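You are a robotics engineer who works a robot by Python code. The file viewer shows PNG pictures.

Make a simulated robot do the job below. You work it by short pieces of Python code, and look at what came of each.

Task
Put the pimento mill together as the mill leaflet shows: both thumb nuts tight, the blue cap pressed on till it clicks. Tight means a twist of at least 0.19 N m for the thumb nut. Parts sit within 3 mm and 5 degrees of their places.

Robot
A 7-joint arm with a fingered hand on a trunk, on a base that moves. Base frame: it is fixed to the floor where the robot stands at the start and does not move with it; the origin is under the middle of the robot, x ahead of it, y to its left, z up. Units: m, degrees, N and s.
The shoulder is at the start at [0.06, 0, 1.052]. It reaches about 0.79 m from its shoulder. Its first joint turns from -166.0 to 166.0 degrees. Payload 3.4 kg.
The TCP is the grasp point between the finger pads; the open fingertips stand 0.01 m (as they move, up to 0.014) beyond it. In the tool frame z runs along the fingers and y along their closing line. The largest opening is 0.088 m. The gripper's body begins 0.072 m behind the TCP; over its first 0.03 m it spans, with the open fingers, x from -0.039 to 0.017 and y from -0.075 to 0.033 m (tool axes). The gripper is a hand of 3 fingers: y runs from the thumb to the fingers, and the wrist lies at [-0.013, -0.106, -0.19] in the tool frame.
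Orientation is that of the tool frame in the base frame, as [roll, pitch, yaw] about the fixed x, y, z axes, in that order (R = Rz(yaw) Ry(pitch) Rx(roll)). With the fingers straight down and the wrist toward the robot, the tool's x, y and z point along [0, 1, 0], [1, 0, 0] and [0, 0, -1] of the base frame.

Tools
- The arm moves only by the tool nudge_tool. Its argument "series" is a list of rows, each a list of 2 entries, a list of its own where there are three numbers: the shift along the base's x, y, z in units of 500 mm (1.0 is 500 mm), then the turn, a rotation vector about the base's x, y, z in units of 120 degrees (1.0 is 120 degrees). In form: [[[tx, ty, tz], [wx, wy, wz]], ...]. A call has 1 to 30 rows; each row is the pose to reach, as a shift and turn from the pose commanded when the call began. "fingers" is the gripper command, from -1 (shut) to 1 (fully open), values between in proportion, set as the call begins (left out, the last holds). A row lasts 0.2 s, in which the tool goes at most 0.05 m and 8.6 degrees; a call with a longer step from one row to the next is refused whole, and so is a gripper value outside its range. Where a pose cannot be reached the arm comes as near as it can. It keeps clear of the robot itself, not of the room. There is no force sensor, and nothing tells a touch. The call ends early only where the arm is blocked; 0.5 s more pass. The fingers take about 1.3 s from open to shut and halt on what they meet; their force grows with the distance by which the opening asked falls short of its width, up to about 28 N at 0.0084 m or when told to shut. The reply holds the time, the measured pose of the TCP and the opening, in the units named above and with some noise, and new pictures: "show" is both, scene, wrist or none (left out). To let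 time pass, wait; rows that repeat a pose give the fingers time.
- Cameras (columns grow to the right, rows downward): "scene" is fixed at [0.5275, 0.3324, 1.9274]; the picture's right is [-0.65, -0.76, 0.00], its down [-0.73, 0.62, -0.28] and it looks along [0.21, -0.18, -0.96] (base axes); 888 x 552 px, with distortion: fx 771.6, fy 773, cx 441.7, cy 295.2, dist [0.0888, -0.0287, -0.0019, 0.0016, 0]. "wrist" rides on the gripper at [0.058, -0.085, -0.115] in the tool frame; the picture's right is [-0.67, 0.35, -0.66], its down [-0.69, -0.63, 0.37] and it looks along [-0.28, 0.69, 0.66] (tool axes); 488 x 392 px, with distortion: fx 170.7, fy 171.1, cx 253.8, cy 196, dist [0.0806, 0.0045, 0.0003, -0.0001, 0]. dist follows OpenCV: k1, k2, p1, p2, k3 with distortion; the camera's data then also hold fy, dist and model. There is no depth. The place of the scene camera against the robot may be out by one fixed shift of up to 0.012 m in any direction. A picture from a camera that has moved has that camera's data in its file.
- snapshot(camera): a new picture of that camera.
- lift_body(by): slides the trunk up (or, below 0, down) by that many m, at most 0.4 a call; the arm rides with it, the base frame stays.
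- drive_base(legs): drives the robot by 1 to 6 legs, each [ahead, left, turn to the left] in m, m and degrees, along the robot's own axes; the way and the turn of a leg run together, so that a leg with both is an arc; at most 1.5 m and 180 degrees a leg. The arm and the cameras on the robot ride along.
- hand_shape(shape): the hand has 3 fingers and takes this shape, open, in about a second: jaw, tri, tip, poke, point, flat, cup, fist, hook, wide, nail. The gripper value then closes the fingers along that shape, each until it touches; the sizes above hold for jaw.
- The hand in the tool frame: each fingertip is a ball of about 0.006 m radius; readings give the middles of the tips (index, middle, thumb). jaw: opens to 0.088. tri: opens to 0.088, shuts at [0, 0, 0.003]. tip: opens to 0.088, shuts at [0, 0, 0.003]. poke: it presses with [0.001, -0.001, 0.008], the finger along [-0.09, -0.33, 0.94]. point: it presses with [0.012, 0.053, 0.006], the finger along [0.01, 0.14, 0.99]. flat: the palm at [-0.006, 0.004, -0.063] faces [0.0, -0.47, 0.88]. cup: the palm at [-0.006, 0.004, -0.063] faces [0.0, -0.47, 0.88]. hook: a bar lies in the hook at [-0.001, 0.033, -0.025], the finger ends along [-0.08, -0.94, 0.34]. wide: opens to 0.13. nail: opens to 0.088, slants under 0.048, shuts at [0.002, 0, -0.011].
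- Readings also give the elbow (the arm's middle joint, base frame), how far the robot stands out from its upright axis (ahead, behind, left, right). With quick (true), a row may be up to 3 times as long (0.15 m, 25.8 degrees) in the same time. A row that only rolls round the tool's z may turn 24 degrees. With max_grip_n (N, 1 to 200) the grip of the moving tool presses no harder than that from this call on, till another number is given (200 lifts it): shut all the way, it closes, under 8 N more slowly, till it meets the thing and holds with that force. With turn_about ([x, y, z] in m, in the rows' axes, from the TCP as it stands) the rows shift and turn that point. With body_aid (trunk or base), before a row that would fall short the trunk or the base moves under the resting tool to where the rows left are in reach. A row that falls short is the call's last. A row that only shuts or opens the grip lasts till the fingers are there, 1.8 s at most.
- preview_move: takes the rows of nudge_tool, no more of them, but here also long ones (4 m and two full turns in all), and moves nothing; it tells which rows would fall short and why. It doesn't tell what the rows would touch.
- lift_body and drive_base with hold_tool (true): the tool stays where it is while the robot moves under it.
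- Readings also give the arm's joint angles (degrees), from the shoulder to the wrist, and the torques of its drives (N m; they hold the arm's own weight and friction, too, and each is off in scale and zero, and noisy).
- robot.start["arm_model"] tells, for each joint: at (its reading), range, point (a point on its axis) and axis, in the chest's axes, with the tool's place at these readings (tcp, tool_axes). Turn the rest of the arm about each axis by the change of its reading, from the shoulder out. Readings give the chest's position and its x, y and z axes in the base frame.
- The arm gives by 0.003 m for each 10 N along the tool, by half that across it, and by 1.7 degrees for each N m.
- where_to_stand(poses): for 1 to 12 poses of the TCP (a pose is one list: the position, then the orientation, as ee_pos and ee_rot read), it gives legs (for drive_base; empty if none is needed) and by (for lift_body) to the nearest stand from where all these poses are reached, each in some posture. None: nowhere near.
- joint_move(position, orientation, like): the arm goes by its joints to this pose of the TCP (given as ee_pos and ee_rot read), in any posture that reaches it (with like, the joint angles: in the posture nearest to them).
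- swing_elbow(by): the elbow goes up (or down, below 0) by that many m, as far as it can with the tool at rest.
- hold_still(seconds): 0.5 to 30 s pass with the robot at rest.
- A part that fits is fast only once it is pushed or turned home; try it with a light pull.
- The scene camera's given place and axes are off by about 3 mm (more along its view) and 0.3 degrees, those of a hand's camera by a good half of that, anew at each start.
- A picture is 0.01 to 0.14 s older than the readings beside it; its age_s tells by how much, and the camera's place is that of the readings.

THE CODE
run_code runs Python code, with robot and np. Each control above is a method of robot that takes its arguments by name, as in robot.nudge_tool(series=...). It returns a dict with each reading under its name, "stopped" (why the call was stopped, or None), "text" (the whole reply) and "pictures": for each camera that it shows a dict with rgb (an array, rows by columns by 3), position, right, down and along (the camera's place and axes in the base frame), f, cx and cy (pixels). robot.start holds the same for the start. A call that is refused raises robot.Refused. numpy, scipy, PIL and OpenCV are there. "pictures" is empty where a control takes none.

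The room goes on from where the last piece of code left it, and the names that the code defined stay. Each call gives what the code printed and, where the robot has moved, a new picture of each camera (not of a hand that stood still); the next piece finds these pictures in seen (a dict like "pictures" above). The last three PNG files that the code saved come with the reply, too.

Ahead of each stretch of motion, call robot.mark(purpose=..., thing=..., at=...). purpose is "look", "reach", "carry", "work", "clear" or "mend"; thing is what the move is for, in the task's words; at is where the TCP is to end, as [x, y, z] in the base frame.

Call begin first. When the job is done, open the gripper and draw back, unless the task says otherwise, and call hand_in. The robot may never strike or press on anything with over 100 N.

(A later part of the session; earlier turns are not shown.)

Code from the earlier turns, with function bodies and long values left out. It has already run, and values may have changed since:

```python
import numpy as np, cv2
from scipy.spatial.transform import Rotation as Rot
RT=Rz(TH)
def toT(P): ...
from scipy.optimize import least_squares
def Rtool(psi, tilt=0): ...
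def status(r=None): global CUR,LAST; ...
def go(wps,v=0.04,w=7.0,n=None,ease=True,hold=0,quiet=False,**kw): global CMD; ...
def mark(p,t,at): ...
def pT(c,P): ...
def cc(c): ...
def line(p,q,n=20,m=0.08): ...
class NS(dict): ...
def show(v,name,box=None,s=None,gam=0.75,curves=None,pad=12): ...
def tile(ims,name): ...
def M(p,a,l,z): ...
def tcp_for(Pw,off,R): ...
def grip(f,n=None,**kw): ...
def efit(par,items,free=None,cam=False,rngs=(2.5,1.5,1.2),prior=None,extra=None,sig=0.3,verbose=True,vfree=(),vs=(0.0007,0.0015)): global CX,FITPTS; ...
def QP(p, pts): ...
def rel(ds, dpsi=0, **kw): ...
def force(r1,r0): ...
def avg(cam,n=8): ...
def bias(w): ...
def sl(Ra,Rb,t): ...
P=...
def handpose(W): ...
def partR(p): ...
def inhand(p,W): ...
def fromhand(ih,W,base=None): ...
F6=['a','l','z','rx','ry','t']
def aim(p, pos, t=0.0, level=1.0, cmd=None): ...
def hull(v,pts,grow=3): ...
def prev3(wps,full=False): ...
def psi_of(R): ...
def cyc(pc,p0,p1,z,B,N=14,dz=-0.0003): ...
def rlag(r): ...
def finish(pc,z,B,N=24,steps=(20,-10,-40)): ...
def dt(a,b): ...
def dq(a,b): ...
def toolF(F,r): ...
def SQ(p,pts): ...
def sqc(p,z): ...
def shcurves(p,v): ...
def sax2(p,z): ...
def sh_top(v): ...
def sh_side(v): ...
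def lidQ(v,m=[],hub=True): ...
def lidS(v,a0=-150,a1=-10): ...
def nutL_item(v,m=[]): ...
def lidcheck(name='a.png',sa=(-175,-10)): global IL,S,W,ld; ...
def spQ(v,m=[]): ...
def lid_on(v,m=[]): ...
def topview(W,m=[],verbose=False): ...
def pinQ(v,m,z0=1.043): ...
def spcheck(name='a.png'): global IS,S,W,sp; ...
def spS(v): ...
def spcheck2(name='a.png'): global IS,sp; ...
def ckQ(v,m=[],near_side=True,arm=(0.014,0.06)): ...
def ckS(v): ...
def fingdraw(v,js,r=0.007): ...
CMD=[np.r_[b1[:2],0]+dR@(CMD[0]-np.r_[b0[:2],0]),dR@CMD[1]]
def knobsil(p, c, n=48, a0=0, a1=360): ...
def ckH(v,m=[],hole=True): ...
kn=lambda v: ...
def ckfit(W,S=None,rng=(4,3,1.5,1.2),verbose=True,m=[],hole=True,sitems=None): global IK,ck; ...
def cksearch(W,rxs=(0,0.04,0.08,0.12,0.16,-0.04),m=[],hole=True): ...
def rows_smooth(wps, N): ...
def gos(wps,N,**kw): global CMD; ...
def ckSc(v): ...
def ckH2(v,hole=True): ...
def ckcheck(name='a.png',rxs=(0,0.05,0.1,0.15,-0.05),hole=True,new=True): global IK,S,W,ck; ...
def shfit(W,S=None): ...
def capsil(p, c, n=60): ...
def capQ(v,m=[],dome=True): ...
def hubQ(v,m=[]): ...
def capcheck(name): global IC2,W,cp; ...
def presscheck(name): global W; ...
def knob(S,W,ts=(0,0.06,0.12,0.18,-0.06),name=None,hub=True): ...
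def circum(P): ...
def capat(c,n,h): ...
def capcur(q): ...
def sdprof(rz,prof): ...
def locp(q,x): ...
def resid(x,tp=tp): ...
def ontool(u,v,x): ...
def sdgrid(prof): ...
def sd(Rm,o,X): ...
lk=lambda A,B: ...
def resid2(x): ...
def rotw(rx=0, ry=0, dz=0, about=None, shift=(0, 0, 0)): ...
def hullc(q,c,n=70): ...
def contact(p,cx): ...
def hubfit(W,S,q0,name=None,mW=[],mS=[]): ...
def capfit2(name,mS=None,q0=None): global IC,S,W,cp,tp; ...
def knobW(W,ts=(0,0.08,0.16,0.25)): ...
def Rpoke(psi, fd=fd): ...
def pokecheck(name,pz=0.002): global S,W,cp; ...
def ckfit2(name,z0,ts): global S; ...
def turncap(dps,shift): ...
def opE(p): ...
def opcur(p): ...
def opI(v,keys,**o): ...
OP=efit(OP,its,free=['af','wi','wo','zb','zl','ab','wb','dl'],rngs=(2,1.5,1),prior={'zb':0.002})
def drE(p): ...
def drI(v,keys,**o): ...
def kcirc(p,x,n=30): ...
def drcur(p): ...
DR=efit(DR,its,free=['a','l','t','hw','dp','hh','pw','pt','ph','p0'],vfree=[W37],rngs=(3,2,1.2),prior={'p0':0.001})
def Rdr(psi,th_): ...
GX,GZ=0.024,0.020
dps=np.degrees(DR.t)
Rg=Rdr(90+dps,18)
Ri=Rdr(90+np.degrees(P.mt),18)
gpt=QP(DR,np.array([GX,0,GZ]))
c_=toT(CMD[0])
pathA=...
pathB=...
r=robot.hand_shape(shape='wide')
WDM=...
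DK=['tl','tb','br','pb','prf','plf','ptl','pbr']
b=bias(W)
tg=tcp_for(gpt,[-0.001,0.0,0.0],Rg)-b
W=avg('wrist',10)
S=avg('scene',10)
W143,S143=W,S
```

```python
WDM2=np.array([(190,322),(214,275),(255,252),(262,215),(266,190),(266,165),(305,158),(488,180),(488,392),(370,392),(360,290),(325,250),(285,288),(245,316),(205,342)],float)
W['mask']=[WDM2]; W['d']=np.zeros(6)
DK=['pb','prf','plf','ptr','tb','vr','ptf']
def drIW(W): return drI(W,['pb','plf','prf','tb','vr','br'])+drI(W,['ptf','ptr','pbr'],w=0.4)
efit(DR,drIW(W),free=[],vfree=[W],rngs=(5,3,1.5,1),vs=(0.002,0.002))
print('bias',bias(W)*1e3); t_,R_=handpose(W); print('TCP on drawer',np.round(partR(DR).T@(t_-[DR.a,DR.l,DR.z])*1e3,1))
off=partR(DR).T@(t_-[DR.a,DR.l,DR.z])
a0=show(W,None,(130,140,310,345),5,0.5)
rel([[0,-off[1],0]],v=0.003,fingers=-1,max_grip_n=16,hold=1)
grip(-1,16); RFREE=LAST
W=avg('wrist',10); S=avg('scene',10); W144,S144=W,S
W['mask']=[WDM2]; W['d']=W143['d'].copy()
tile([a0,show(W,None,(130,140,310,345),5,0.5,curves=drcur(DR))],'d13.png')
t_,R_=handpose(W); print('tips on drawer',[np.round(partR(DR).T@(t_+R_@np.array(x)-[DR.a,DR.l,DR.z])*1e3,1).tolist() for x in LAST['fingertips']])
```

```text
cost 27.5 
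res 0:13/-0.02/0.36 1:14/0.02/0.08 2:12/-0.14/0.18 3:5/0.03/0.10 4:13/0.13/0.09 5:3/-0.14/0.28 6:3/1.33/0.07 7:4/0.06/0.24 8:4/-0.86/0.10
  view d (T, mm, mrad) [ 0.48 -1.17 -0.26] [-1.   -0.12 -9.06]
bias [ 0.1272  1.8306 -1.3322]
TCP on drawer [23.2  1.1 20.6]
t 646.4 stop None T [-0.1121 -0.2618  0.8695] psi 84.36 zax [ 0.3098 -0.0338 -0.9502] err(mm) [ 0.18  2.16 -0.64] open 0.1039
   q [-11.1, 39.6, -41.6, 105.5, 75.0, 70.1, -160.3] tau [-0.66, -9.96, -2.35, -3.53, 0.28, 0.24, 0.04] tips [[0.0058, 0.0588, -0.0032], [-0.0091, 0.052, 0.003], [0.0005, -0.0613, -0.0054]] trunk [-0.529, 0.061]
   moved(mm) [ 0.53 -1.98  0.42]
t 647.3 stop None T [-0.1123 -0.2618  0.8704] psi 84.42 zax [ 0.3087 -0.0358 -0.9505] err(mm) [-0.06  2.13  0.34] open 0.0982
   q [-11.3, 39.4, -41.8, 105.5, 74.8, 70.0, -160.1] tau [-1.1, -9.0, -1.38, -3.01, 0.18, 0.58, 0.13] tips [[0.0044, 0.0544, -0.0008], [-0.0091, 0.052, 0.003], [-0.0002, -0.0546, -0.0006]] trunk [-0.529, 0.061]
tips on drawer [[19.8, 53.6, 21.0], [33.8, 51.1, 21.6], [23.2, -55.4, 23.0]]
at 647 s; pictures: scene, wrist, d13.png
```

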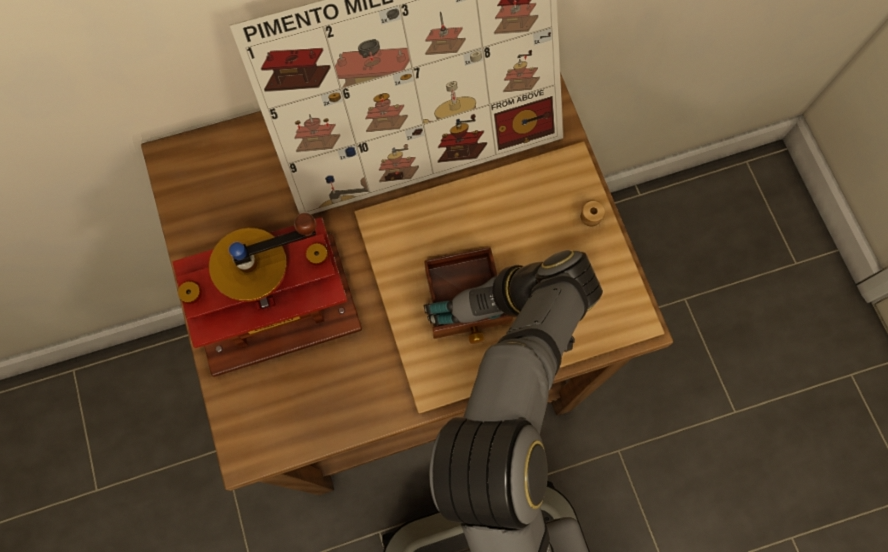

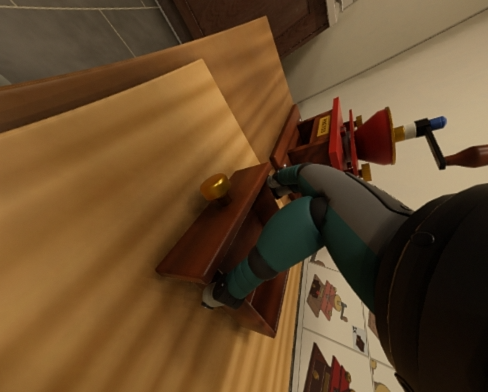

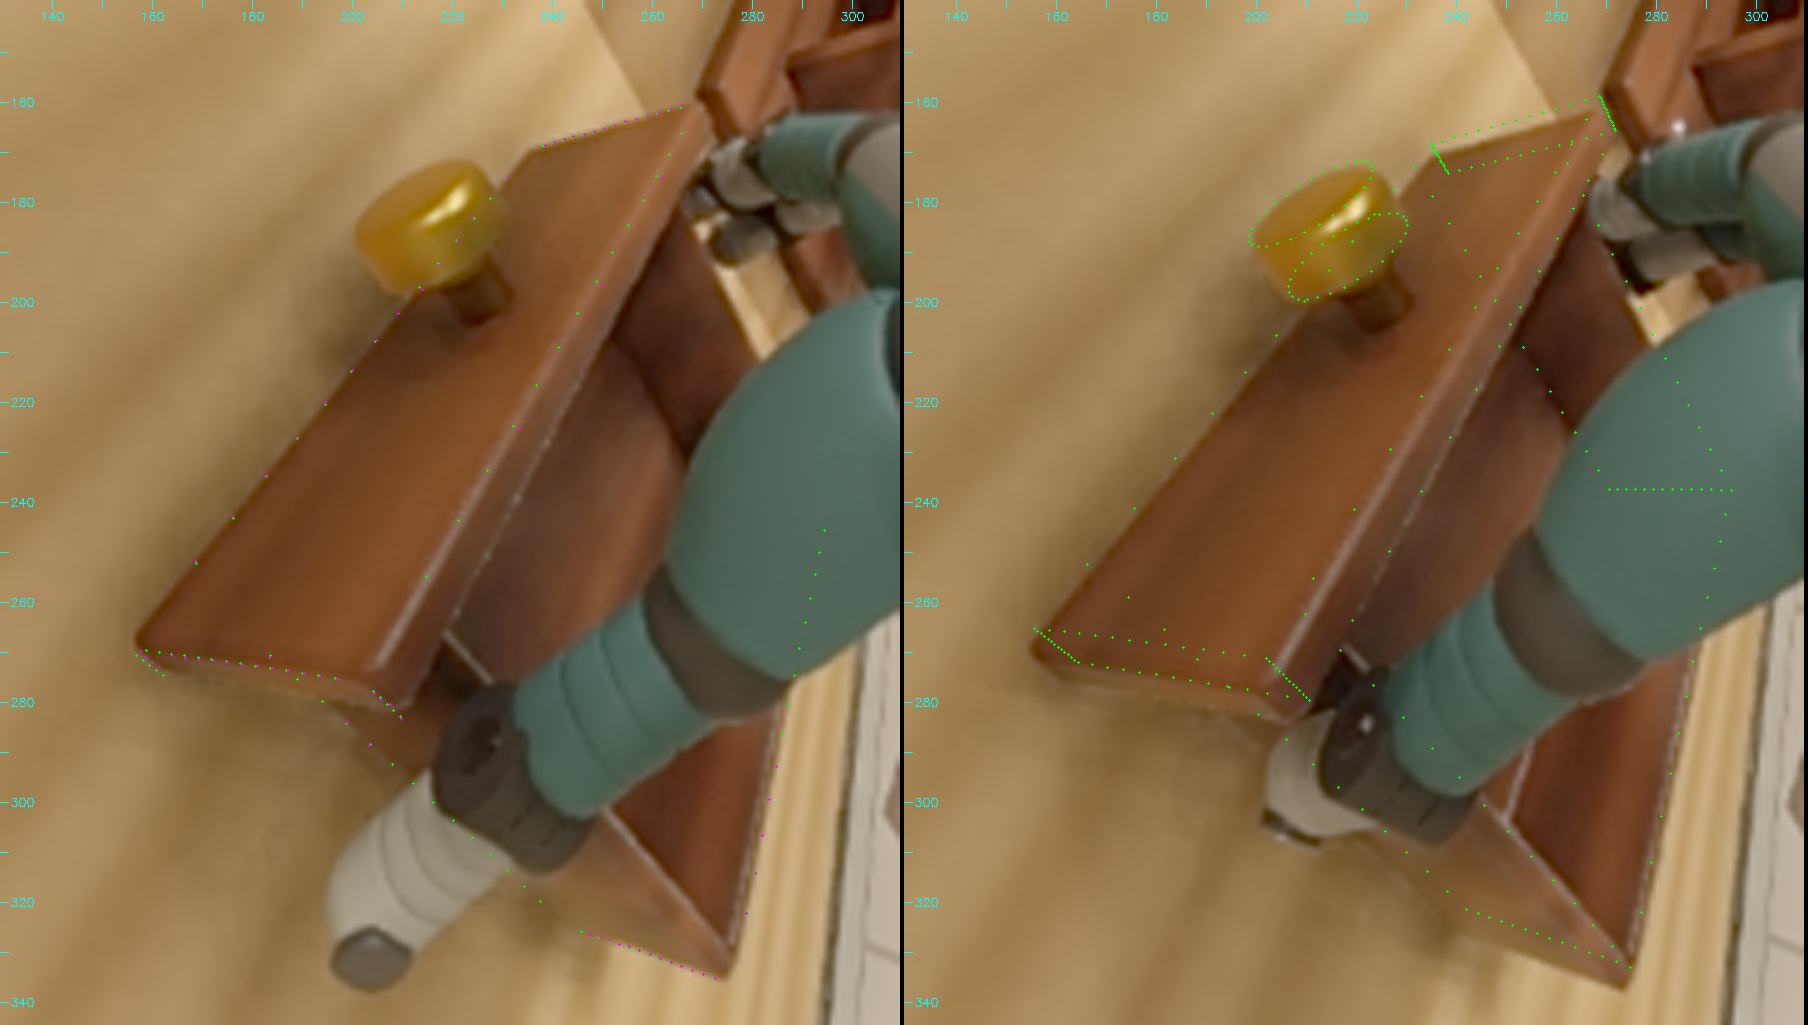

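```python
WDM3=np.array([(198,303),(201,284),(214,276),(246,252),(256,235),(266,210),(265,175),(280,160),(305,158),(488,180),(488,392),(370,392),(360,290),(325,250),(282,284),(240,312),(205,313)],float)
W['mask']=[WDM3]
dr=efit(DR,drIW(W)+drI(S,['tb','pb','plf','tl'],mask=[np.array([(418,298),(450,290),(490,275),(520,250),(560,300),(560,400),(470,400),(488,335),(490,318),(425,328)],float)]),free=['a','l','t'],vfree=[W],rngs=(5,3,1.5,1),vs=(0.001,0.003))
ID=inhand(dr,W); print(np.round(ID[0]*1e3,1))
def MD(x,z,l=0.0): return np.array(M(P,OP.af+x,l+OP.dl,z))   # drawer origin x in front (neg) of the face
hv=aim(dr,MD(-0.0987-0.010,0.858),P.mt,1.0); c_=toT(CMD[0])
path=[(c_+[-0.002,0,0.02],CMD[1]),(np.array([hv[0][0]+0.004,-0.18,c_[2]+0.024]),sl(CMD[1],hv[1],0.4)),(hv[0]+[-0.006,-0.05,0.008],hv[1]),hv]
print(hv[0],prev3(path))
mark('carry','drawer',hv[0]+[0.07,0,-0.007])
gos(path,20)
W=avg('wrist',10); S=avg('scene',10); W145,S145=W,S; W['mask']=[WDM3]; W['d']=W144['d'].copy()
dr=fromhand(ID,W,DR)
tile([show(W,None,(130,110,400,360),4,0.5,curves=drcur(dr)+opcur(OP)),show(S,None,(190,270,380,440),5,0.6,curves=drcur(dr)+opcur(OP))],'d14.png')
```

```text
cost 35.3 a=-0.1374(0.12) l=-0.2604(0.18) t=-0.0920(2.16)
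res 0:13/-0.28/0.26 1:14/-0.10/0.12 2:4/-0.15/0.04 3:7/0.06/0.10 4:14/0.08/0.09 5:5/-0.11/0.53 6:13/0.84/0.08 8:5/-0.56/0.10 9:14/-0.06/0.13 10:2/0.68/0.53 11:14/0.09/0.26 12:7/-0.01/0.09
  view d (T, mm, mrad) [-2.16  1.61 -1.59] [-0.82 -6.28 -1.53]
[28.1 -2.3 12.4]
[-0.1487 -0.0012  0.8799] every row is in reach
t 651.8 stop None T [-0.1495  0.0004  0.8792] psi 89.90 zax [ 0.3099 -0.0052 -0.9507] err(mm) [-0.85  1.66 -0.74] open 0.0962
   q [-43.2, 25.8, -30.1, 117.9, 82.1, 42.2, -144.4] tau [-0.59, -9.0, -0.76, -4.02, 0.44, 0.26, 0.01] tips [[0.0057, 0.0528, -0.001], [-0.009, 0.0508, 0.0038], [0.0013, -0.0546, -0.001]] trunk [-0.529, 0.061]
at 652 s; pictures: scene, wrist
```

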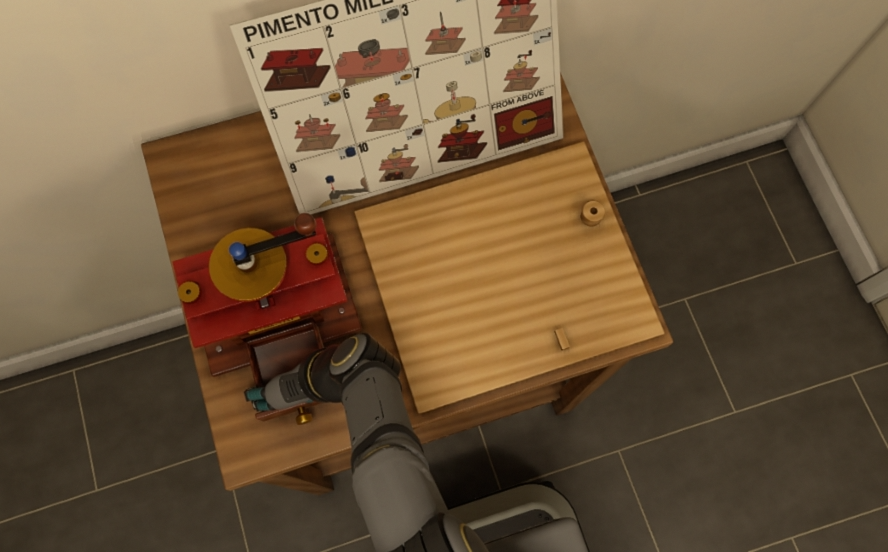

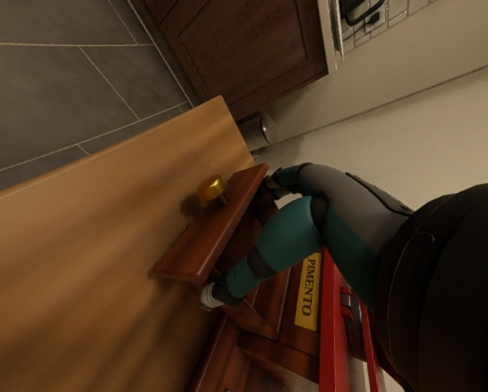

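```python
tile([show(W,None,(130,150,350,392),4,0.45,curves=drcur(dr)+opcur(OP)),show(S,None,(200,290,370,440),6,0.55,curves=drcur(dr)+opcur(OP))],'dr15.png')
print(dr)
```

```text
{'a': np.float64(-0.17448711762600527), 'l': np.float64(-0.0003235551326151633), 'z': np.float64(0.8569336988407354), 't': np.float64(0.0036353235590030463), 'rx': np.float64(0.00043836445079963016), 'ry': np.float64(0.0008655730639888058), 'hw': np.float64(0.04829787679311975), 'dp': np.float64(0.09866528066204087), 'hh': np.float64(0.03443543290277364), 'pw': np.float64(0.05728364528437553), 'pt': np.float64(0.007815135553322534), 'ph': np.float64(0.04209095534074394), 'kz': 0.0212, 'kd': 0.028, 'kr': 0.0105, 'kl': 0.01, 'p0': np.float64(-0.0002659761339141756)}
at 652 s; pictures: dr15.png
```

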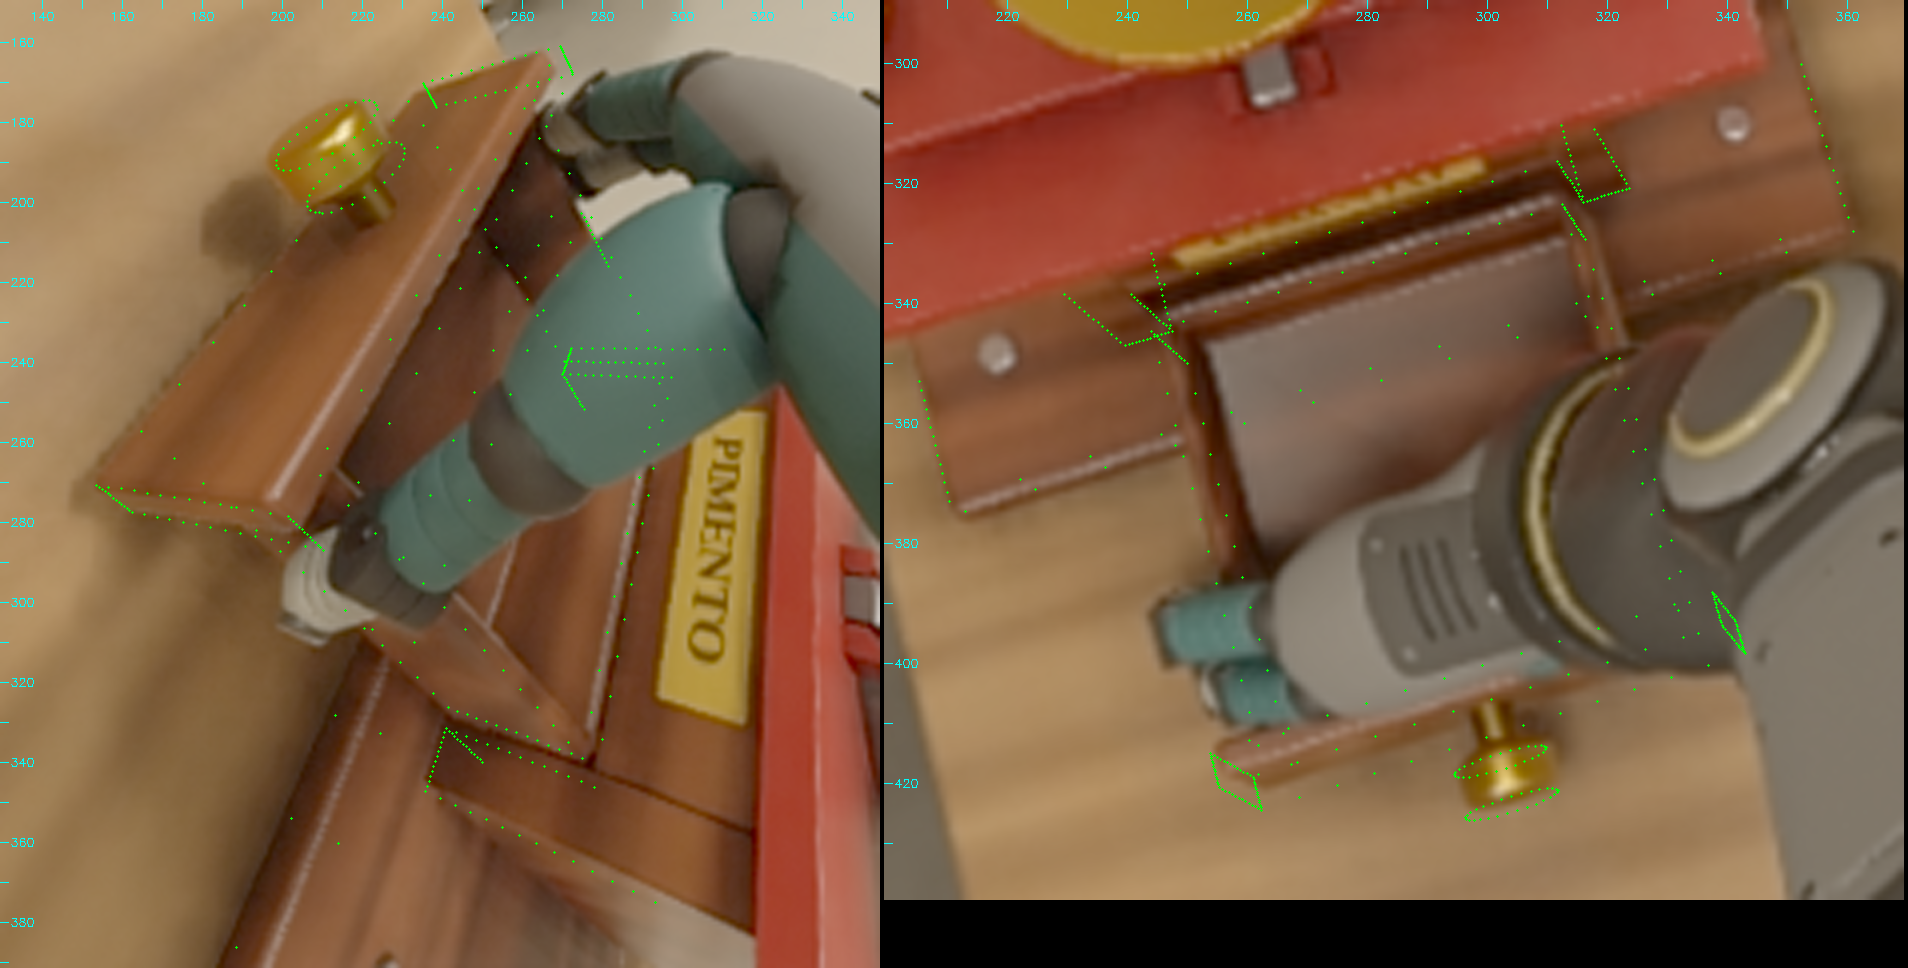

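```python
def redE(p): 
    m=lambda a,l,z:np.array(M(P,a,l,z)); return dict(ft=(m(-P.ha,0.03,P.zr),m(-P.ha,-0.10,P.zr)),fb=(m(-P.ha,0.03,P.zr-P.tk2),m(-P.ha,-0.10,P.zr-P.tk2)))
def millfront(W,m=[]):
    e=lambda A,B:(lambda p,c:line(np.array(M(OP,*A)),np.array(M(OP,*B)),14,0.05))
    o={'minG':1.5,'mask':m}; dl=OP.dl
    return [(W,e((OP.af,-OP.wi+dl,0.895),(OP.af,-OP.wi+dl,0.915)),{**o,'w':0.3}),(W,e((OP.af,-OP.wo+dl,0.853),(OP.af,-OP.wo+dl,0.915)),o),(W,e((OP.af,-OP.wi+dl,OP.zb),(OP.af,-OP.wo+dl,OP.zb)),{**o,'w':0.5}),
            (W,e((OP.ab,-0.04,0.837),(OP.ab,-0.10,0.837)),{**o,'w':0.3})]+[(W,lambda p,c,k=k:line(*redE(p)[k],16,0.05),{'minG':3,'mask':m}) for k in('ft','fb')]
def drcheck(name,pr=0.05,hidden=False):
    global dr,ID
    W['mask']=[WDM3]
    d0=fromhand(ID,W,DR)
    t_,R_=handpose(W); hs=[t_+R_@np.array([x,y,z]) for x in(-0.026,0.022) for y,z in((0.07,0.0),(0.07,-0.04),(-0.06,0.0),(-0.06,-0.06))]+[t_+R_@np.array([x,y,z]) for x in(-0.05,0.04) for y,z in((0.03,-0.09),(-0.08,-0.12),(-0.16,-0.2),(-0.06,-0.22))]
    S['mask']=[hull(S,[np.array(hs)],2),np.array([(200,280),(360,280),(350,298),(312,316),(240,339),(200,350)],float)]
    mb=[hull(W,[np.array([M(OP,OP.af,l,z) for l in(-0.062,0.062) for z in(OP.zl,0.93)])],0)]
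    its=millfront(W)+drI(W,['pb','plf','ptl','prf','pbr','ptb'])+drI(W,['br','vr','tb','tl'],mask=mb if hidden else [],minG=1.5)+drI(W,['ptf'],w=0.3)+drI(S,['tl','tr','tb','pb','plf','ptl'],minG=1.5)
    dr=efit(d0,its,free=F6,vfree=[W],prior={'a':0.003,'l':0.003,'z':0.003,'rx':0.03,'ry':pr,'t':0.03},rngs=(5,3,1.5,1),vs=(0.0012,0.002)); ID=inhand(dr,W)
    f=lambda x:np.round([(x-[P.ma,P.ml,0])@[np.cos(P.mt),np.sin(P.mt),0]-OP.af,(x-[P.ma,P.ml,0])@[-np.sin(P.mt),np.cos(P.mt),0]-OP.dl,x[2]],4).tolist()
    print('deg',np.round(np.degrees([dr.rx,dr.ry,dr.t-P.mt]),2),'rear bottom',f(QP(dr,np.array([dr.dp,0,0]))),'front bottom',f(QP(dr,np.zeros(3))),'bias',np.round(bias(W)*1e3,2),'F',np.round(force(LAST,RFREE)[0],1))
    tile([show(W,None,(130,150,350,392),4,0.45),show(S,None,(200,290,370,440),6,0.55)],name)
W['d']=np.zeros(6); RFREE=LAST
drcheck('dr16.png')
```

```text
cost 73.5 a=-0.1700(0.16) l=-0.0026(0.19) z=0.8533(0.22) rx=0.0268(2.82) ry=-0.0554(2.47) t=0.0132(1.88)
res 0:14/0.53/0.06 1:14/-0.07/0.17 2:14/0.33/0.11 3:11/-0.31/0.07 4:11/-0.32/0.41 5:12/0.30/0.16 6:10/-0.16/0.51 7:14/-0.12/0.09 8:5/-0.40/0.08 9:9/-0.10/0.54 11:13/-0.08/0.22 12:5/-0.08/0.26 13:14/0.20/0.49 14:7/0.04/0.40 16:11/0.16/0.51 18:4/-0.23/0.41 19:14/0.05/0.22
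  view d (T, mm, mrad) [ 0.6   0.46 -1.08] [ 0.16  1.16 -0.84]
deg [ 1.53 -3.17  0.38] rear bottom [-0.0062, -0.0019, 0.8588] front bottom [-0.1047, -0.0025, 0.8533] bias [-0.25  2.12 -1.83] F [0. 0. 0.]
at 652 s; pictures: dr16.png
```

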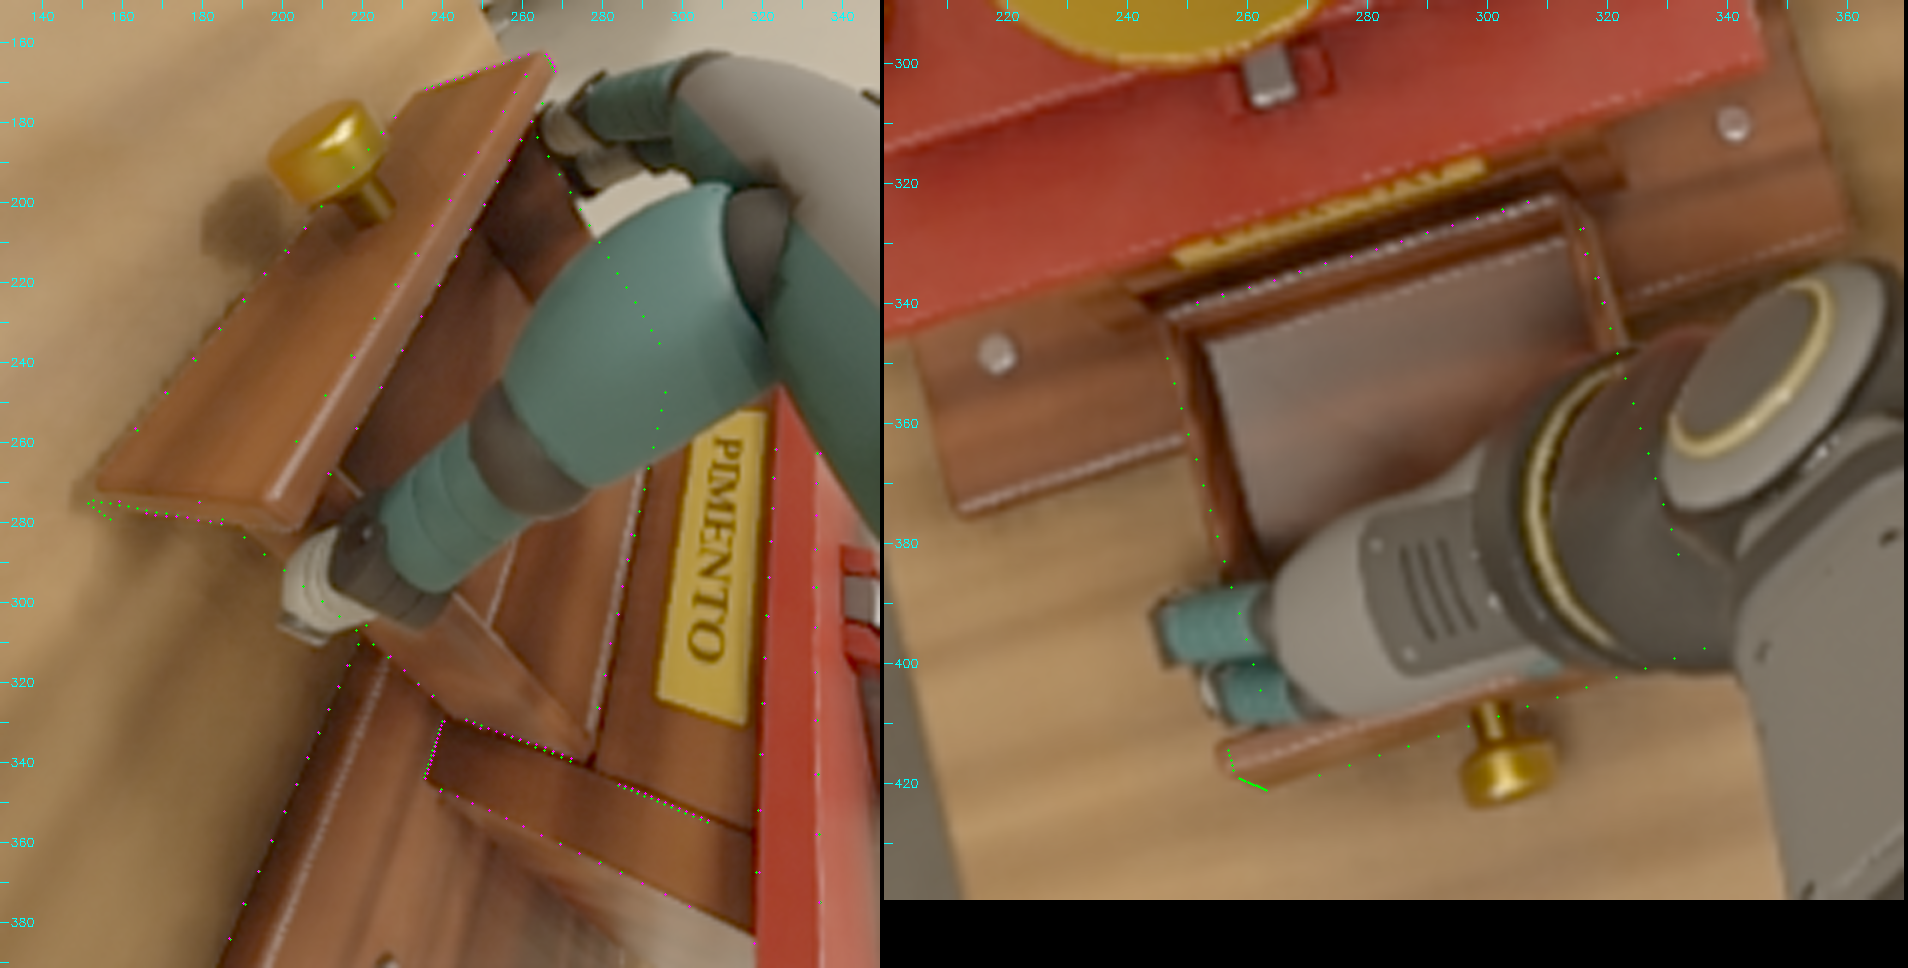

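```python
w1=aim(dr,MD(-0.0987-0.004,0.8528),P.mt,1.15); print(w1[0],prev3([w1]))
gos([w1],6)
W=avg('wrist',10); S=avg('scene',10); W['d']=W145['d'].copy()
drcheck('dr17.png'); W146,S146=W,S
```

```text
[-0.145   0.0019  0.8779] every row is in reach
t 653.2 stop None T [-0.1442  0.0043  0.877 ] psi 89.57 zax [ 0.2517 -0.0314 -0.9673] err(mm) [ 0.84  2.37 -0.88] open 0.0955
   q [-43.9, 28.3, -30.9, 113.6, 76.5, 44.1, -135.9] tau [0.01, -8.84, -1.34, -4.47, 0.23, 0.31, 0.1] tips [[0.0065, 0.0534, -0.0005], [-0.009, 0.0508, 0.0038], [-0.0001, -0.0557, -0.0007]] trunk [-0.529, 0.061]
cost 68.8 a=-0.1664(0.15) l=-0.0001(0.18) z=0.8525(0.22) rx=-0.0016(2.88) ry=-0.0198(2.45) t=0.0174(1.85)
res 0:14/0.59/0.12 1:14/-0.05/0.14 2:14/0.37/0.17 3:11/-0.57/0.10 4:10/-0.48/0.29 5:11/0.38/0.15 6:11/0.02/0.46 7:14/-0.06/0.14 8:5/-0.38/0.07 9:10/-0.09/0.38 10:1/-0.94/0.00 11:13/-0.03/0.37 12:6/-0.04/0.51 13:14/0.04/0.37 14:8/-0.10/0.44 16:12/0.11/0.56 18:1/-0.13/0.00 19:14/0.00/0.17
  view d (T, mm, mrad) [-0.83  0.03 -0.66] [-0.13  0.4  -0.89]
deg [-0.09 -1.13  0.62] rear bottom [-0.0024, 0.0011, 0.8544] front bottom [-0.1011, 0.0001, 0.8525] bias [ 0.01  2.4  -1.54] F [-1.2  0.7  0.2]
at 653 s; pictures: scene, wrist, dr17.png
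```

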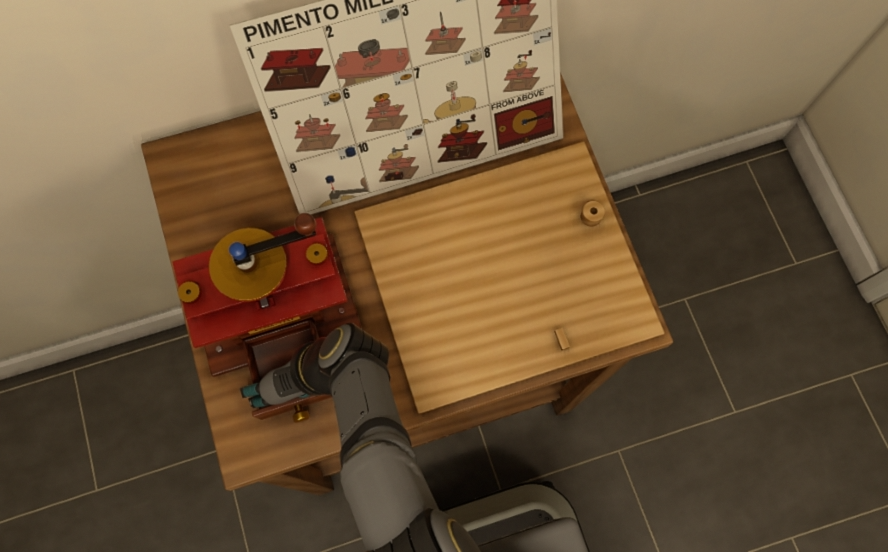

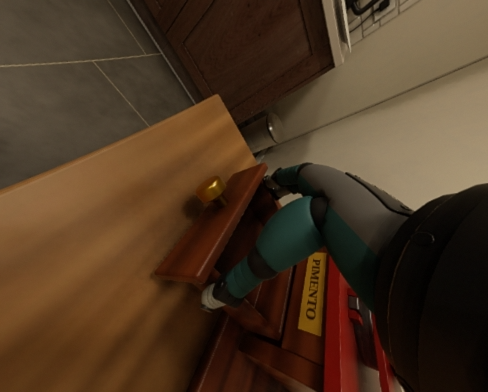

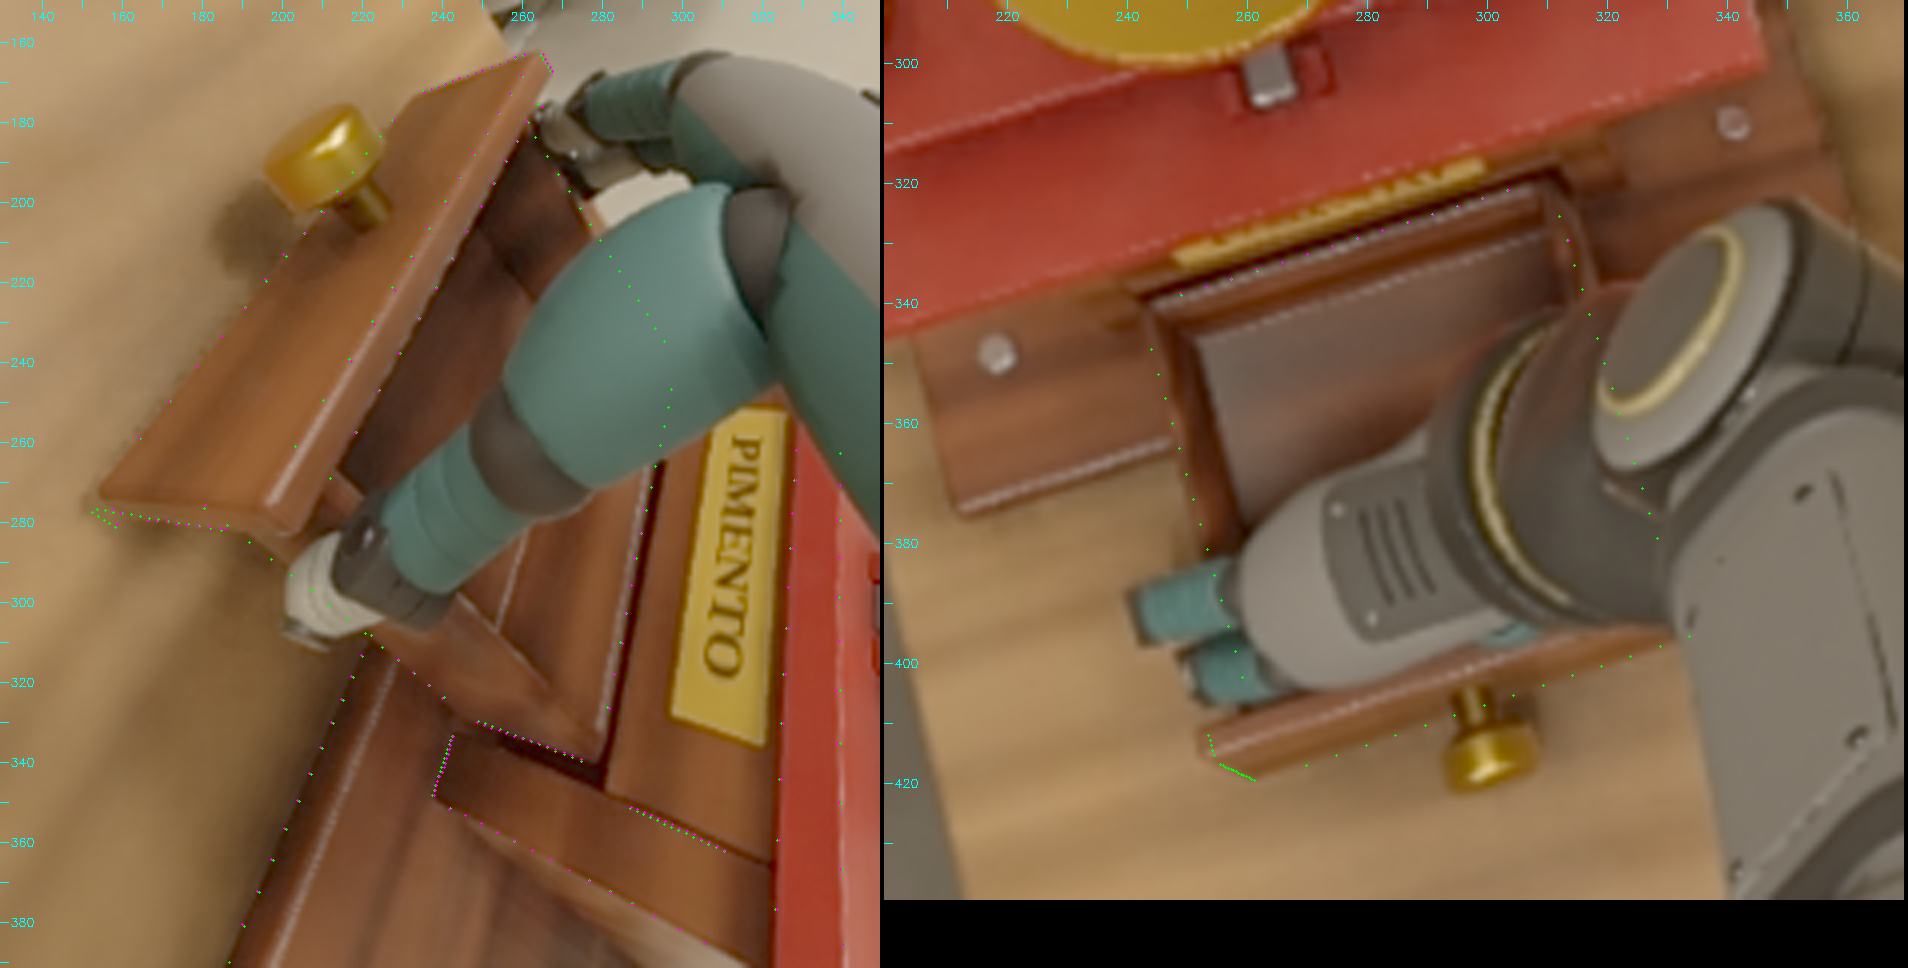

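```python
def aimdr(x,zf,pitch):
    d_=NS(dr); d_.ry=dr.ry-np.radians(pitch)   # pitch>0 leaves the rear lower
    return aim(d_,MD(x,zf,-0.0001),P.mt+np.radians(0.2),1.0)
w1=aimdr(-0.1008,0.8523,1.0); w2=(w1[0]+[0.027,0.0002,0],w1[1]); print(w1[0],prev3([w1,w2]))
gos([w1,w2],10)
W=avg('wrist',10); S=avg('scene',10); W['d']=W146['d'].copy()
drcheck('dr18.png',hidden=True); W147,S147=W,S
```

```text
[-0.1438  0.0015  0.8769] every row is in reach
t 655.6 stop None T [-0.1173  0.0041  0.8767] psi 89.32 zax [ 0.2158 -0.0257 -0.9761] err(mm) [-0.48  2.31 -0.19] open 0.0959
   q [-40.7, 34.1, -30.7, 104.7, 73.9, 49.0, -130.6] tau [0.45, -8.46, -2.08, -4.44, 0.12, -0.62, 0.0] tips [[0.0063, 0.051, 0.0001], [-0.009, 0.0508, 0.0038], [0.0005, -0.0557, -0.0011]] trunk [-0.529, 0.061]
cost 43.9 a=-0.1422(0.41) l=-0.0009(0.19) z=0.8549(0.34) rx=-0.0259(4.11) ry=0.0041(5.24) t=0.0398(2.10)
res 0:14/0.35/0.13 1:14/-0.01/0.15 2:7/0.56/0.15 3:10/-0.62/0.13 4:9/-0.32/0.33 5:10/0.23/0.12 6:5/0.25/0.49 7:6/0.26/0.22 8:1/0.16/0.00 9:5/-0.04/0.29 10:3/-0.23/0.43 11:5/0.07/0.58 12:6/-0.01/0.45 13:8/-0.03/0.26 15:1/-1.23/0.00 16:7/0.07/0.45
  view d (T, mm, mrad) [ 0.24  0.25 -0.83] [-0.43 -0.05  0.56]
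deg [-1.49  0.24  1.9 ] rear bottom [0.0217, 0.0024, 0.8544] front bottom [-0.0769, -0.0009, 0.8549] bias [-0.24  2.56 -1.02] F [-3.4  1.3  1.9]
at 656 s; pictures: scene, wrist, dr18.png
```

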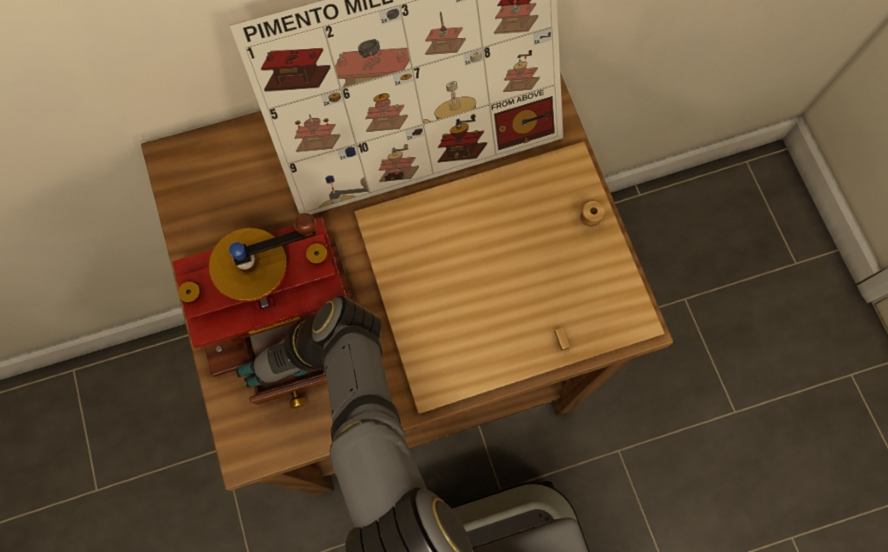

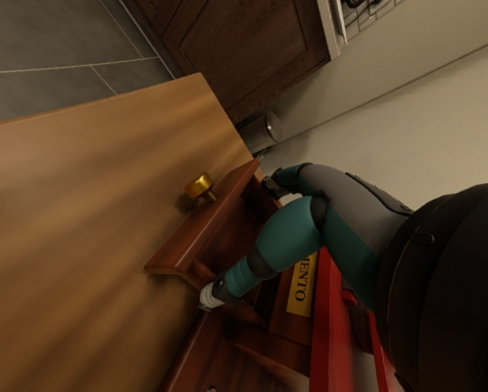

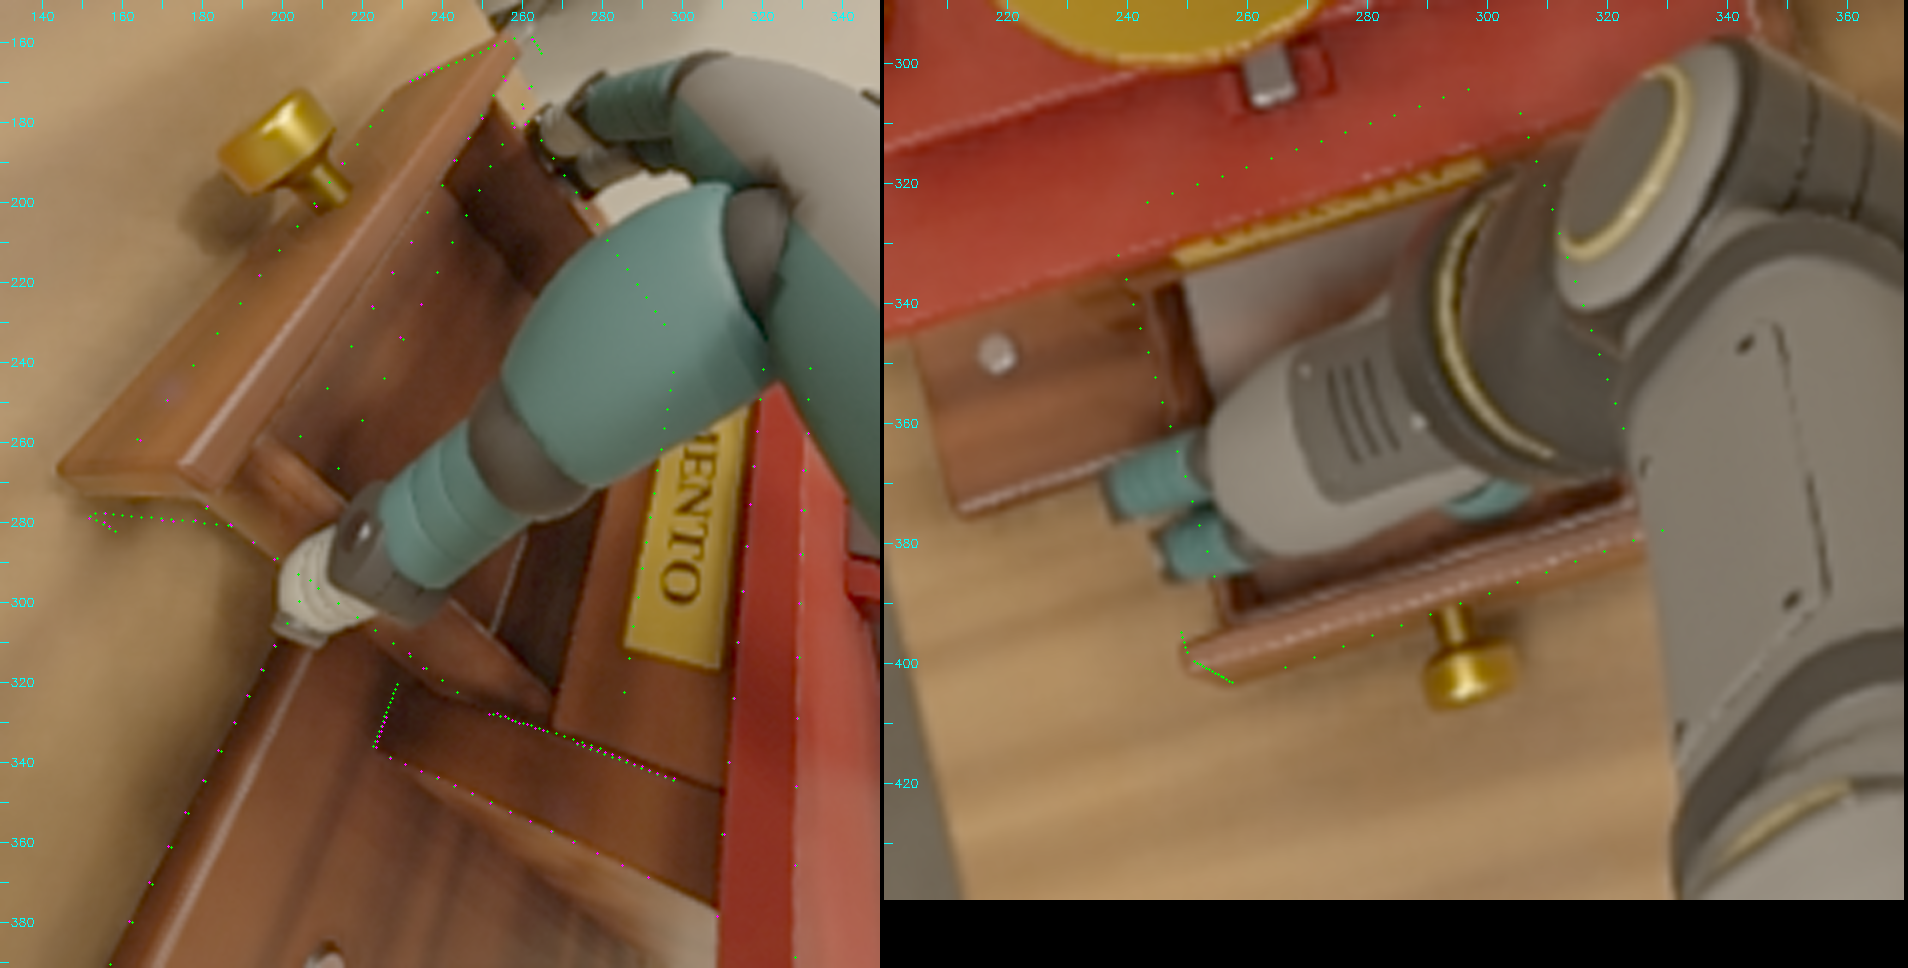

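```python
def drpts(p): return QP(p,np.array([(-p.pt,-p.pw+0.001,p.ph-0.0005),(-p.pt,-p.pw,0),(0,-p.pw,p.ph),(-p.pt,p.pw,p.ph),(-p.pt,p.pw,0),(-p.pt,p.pw-0.001,p.ph-0.0005)]))
obs=[(W,0,175.5,265.5),(W,1,144,266.5),(W,2,183.5,274),(W,3,255.5,156.5),(W,4,228,172),(S,5,250.8,401),(S,4,256,404.2)]
def rs_(x):
    p=NS(DR); p.update(zip(F6,x)); Q=drpts(p); return np.concatenate([pT(cc(v),Q[i:i+1])[0]-[u,w_] for v,i,u,w_ in obs]+[[x[F6.index('rx')]/0.03,x[F6.index('t')]/0.03]])
s=least_squares(rs_,[dr[k] for k in F6],x_scale=1e-3); d1=NS(DR); d1.update(zip(F6,s.x)); print(np.round(s.x,4),F6,np.round(s.fun,1))
ID=inhand(d1,W)
def drcheck2(name,pr=0.05,rngs=(2.5,1.5,1)):
    global dr,ID
    W['mask']=[WDM3]
    d0=fromhand(ID,W,DR)
    t_,R_=handpose(W); hs=[t_+R_@np.array([x,y,z]) for x in(-0.02,0.016) for y,z in((0.064,0.0),(0.064,-0.04),(-0.06,0.0),(-0.06,-0.06))]+[t_+R_@np.array([x,y,z]) for x in(-0.05,0.03) for y,z in((0.03,-0.09),(-0.08,-0.12),(-0.16,-0.2),(-0.06,-0.22))]
    S['mask']=[hull(S,[np.array(hs)],1),np.array([(200,280),(360,280),(350,298),(312,316),(240,339),(200,350)],float),np.array([(322,330),(380,330),(380,460),(326,460)],float)]
    mb=[hull(W,[np.array([M(OP,OP.af,l,z) for l in(-0.07,0.062) for z in(OP.zl-0.001,0.93)])],0),hull(W,[np.array([M(OP,OP.af,l,z) for l in(-0.09,-0.048) for z in(0.848,0.93)])],0)]
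    tr=lambda p,c:QP(p,line((0,-p.hw+0.0015,p.hh),(p.dp,-p.hw+0.0015,p.hh),20,0.02))
    its=millfront(W)+drI(W,['pb','plf','ptl','prb','pbr','ptb','ptr'])+drI(W,['br','tl'],mask=mb,minG=1.5)+drI(W,['ptf'],w=0.3)+drI(S,['tl','pb','plf','ptl'],minG=1.5)
    dr=efit(d0,its,free=F6,vfree=[W],prior={'a':0.003,'l':0.003,'z':0.003,'rx':0.03,'ry':pr,'t':0.03},rngs=rngs,vs=(0.0012,0.002)); ID=inhand(dr,W)
    f=lambda x:np.round([(x-[P.ma,P.ml,0])@[np.cos(P.mt),np.sin(P.mt),0]-OP.af,(x-[P.ma,P.ml,0])@[-np.sin(P.mt),np.cos(P.mt),0]-OP.dl,x[2]],4).tolist()
    print('deg',np.round(np.degrees([dr.rx,dr.ry,dr.t-P.mt]),2),'rear bottom',f(QP(dr,np.array([dr.dp,0,0]))),'front bottom',f(QP(dr,np.zeros(3))),'bias',np.round(bias(W)*1e3,2),'F',np.round(force(LAST,RFREE)[0],1))
    t_,R_=handpose(W); print('tips on drawer',[np.round(partR(dr).T@(t_+R_@np.array(x)-[dr.a,dr.l,dr.z])*1e3,1).tolist() for x in LAST['fingertips']])
    tile([show(W,None,(120,140,340,392),4,0.45,curves=drcur(dr)),show(S,None,(200,290,370,440),6,0.55,curves=drcur(dr))],name)
drcheck2('dr19.png')
```

```text
[-0.1429  0.0034  0.8458  0.0101 -0.0745 -0.0049] ['a', 'l', 'z', 'rx', 'ry', 't'] [-1.  -0.9  0.   0.1  1.1  0.9 -0.   0.7 -0.  -0.4 -0.4  0.6 -0.1 -0.1  0.3 -0.2]
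cost 52.4 a=-0.1446(0.15) l=0.0024(0.16) z=0.8479(0.25) rx=0.0065(2.62) ry=-0.0815(3.34) t=-0.0224(2.03)
res 0:14/0.52/0.13 1:14/0.00/0.15 2:7/0.02/0.15 3:1/-1.17/0.00 4:9/-0.22/0.38 5:10/0.18/0.13 6:12/0.22/0.24 7:14/0.14/0.06 8:5/0.06/0.07 9:14/0.30/0.18 10:4/0.29/0.33 11:13/0.13/0.41 12:4/0.51/0.21 13:6/-0.30/0.46 14:2/-0.03/0.06 15:9/0.35/0.26 17:12/-0.01/0.29 18:14/0.06/0.04 19:5/-0.52/0.07
  view d (T, mm, mrad) [-0.72  0.21 -0.41] [-0.17  0.18 -0.82]
deg [ 0.37 -4.67 -1.66] rear bottom [0.019, -0.0005, 0.8559] front bottom [-0.0793, 0.0024, 0.8479] bias [-1.19  2.52 -0.6 ] F [-3.4  1.3  1.9]
tips on drawer [[22.0, 53.6, 23.6], [37.6, 53.5, 22.1], [28.8, -52.9, 29.0]]
at 656 s; pictures: dr19.png
```

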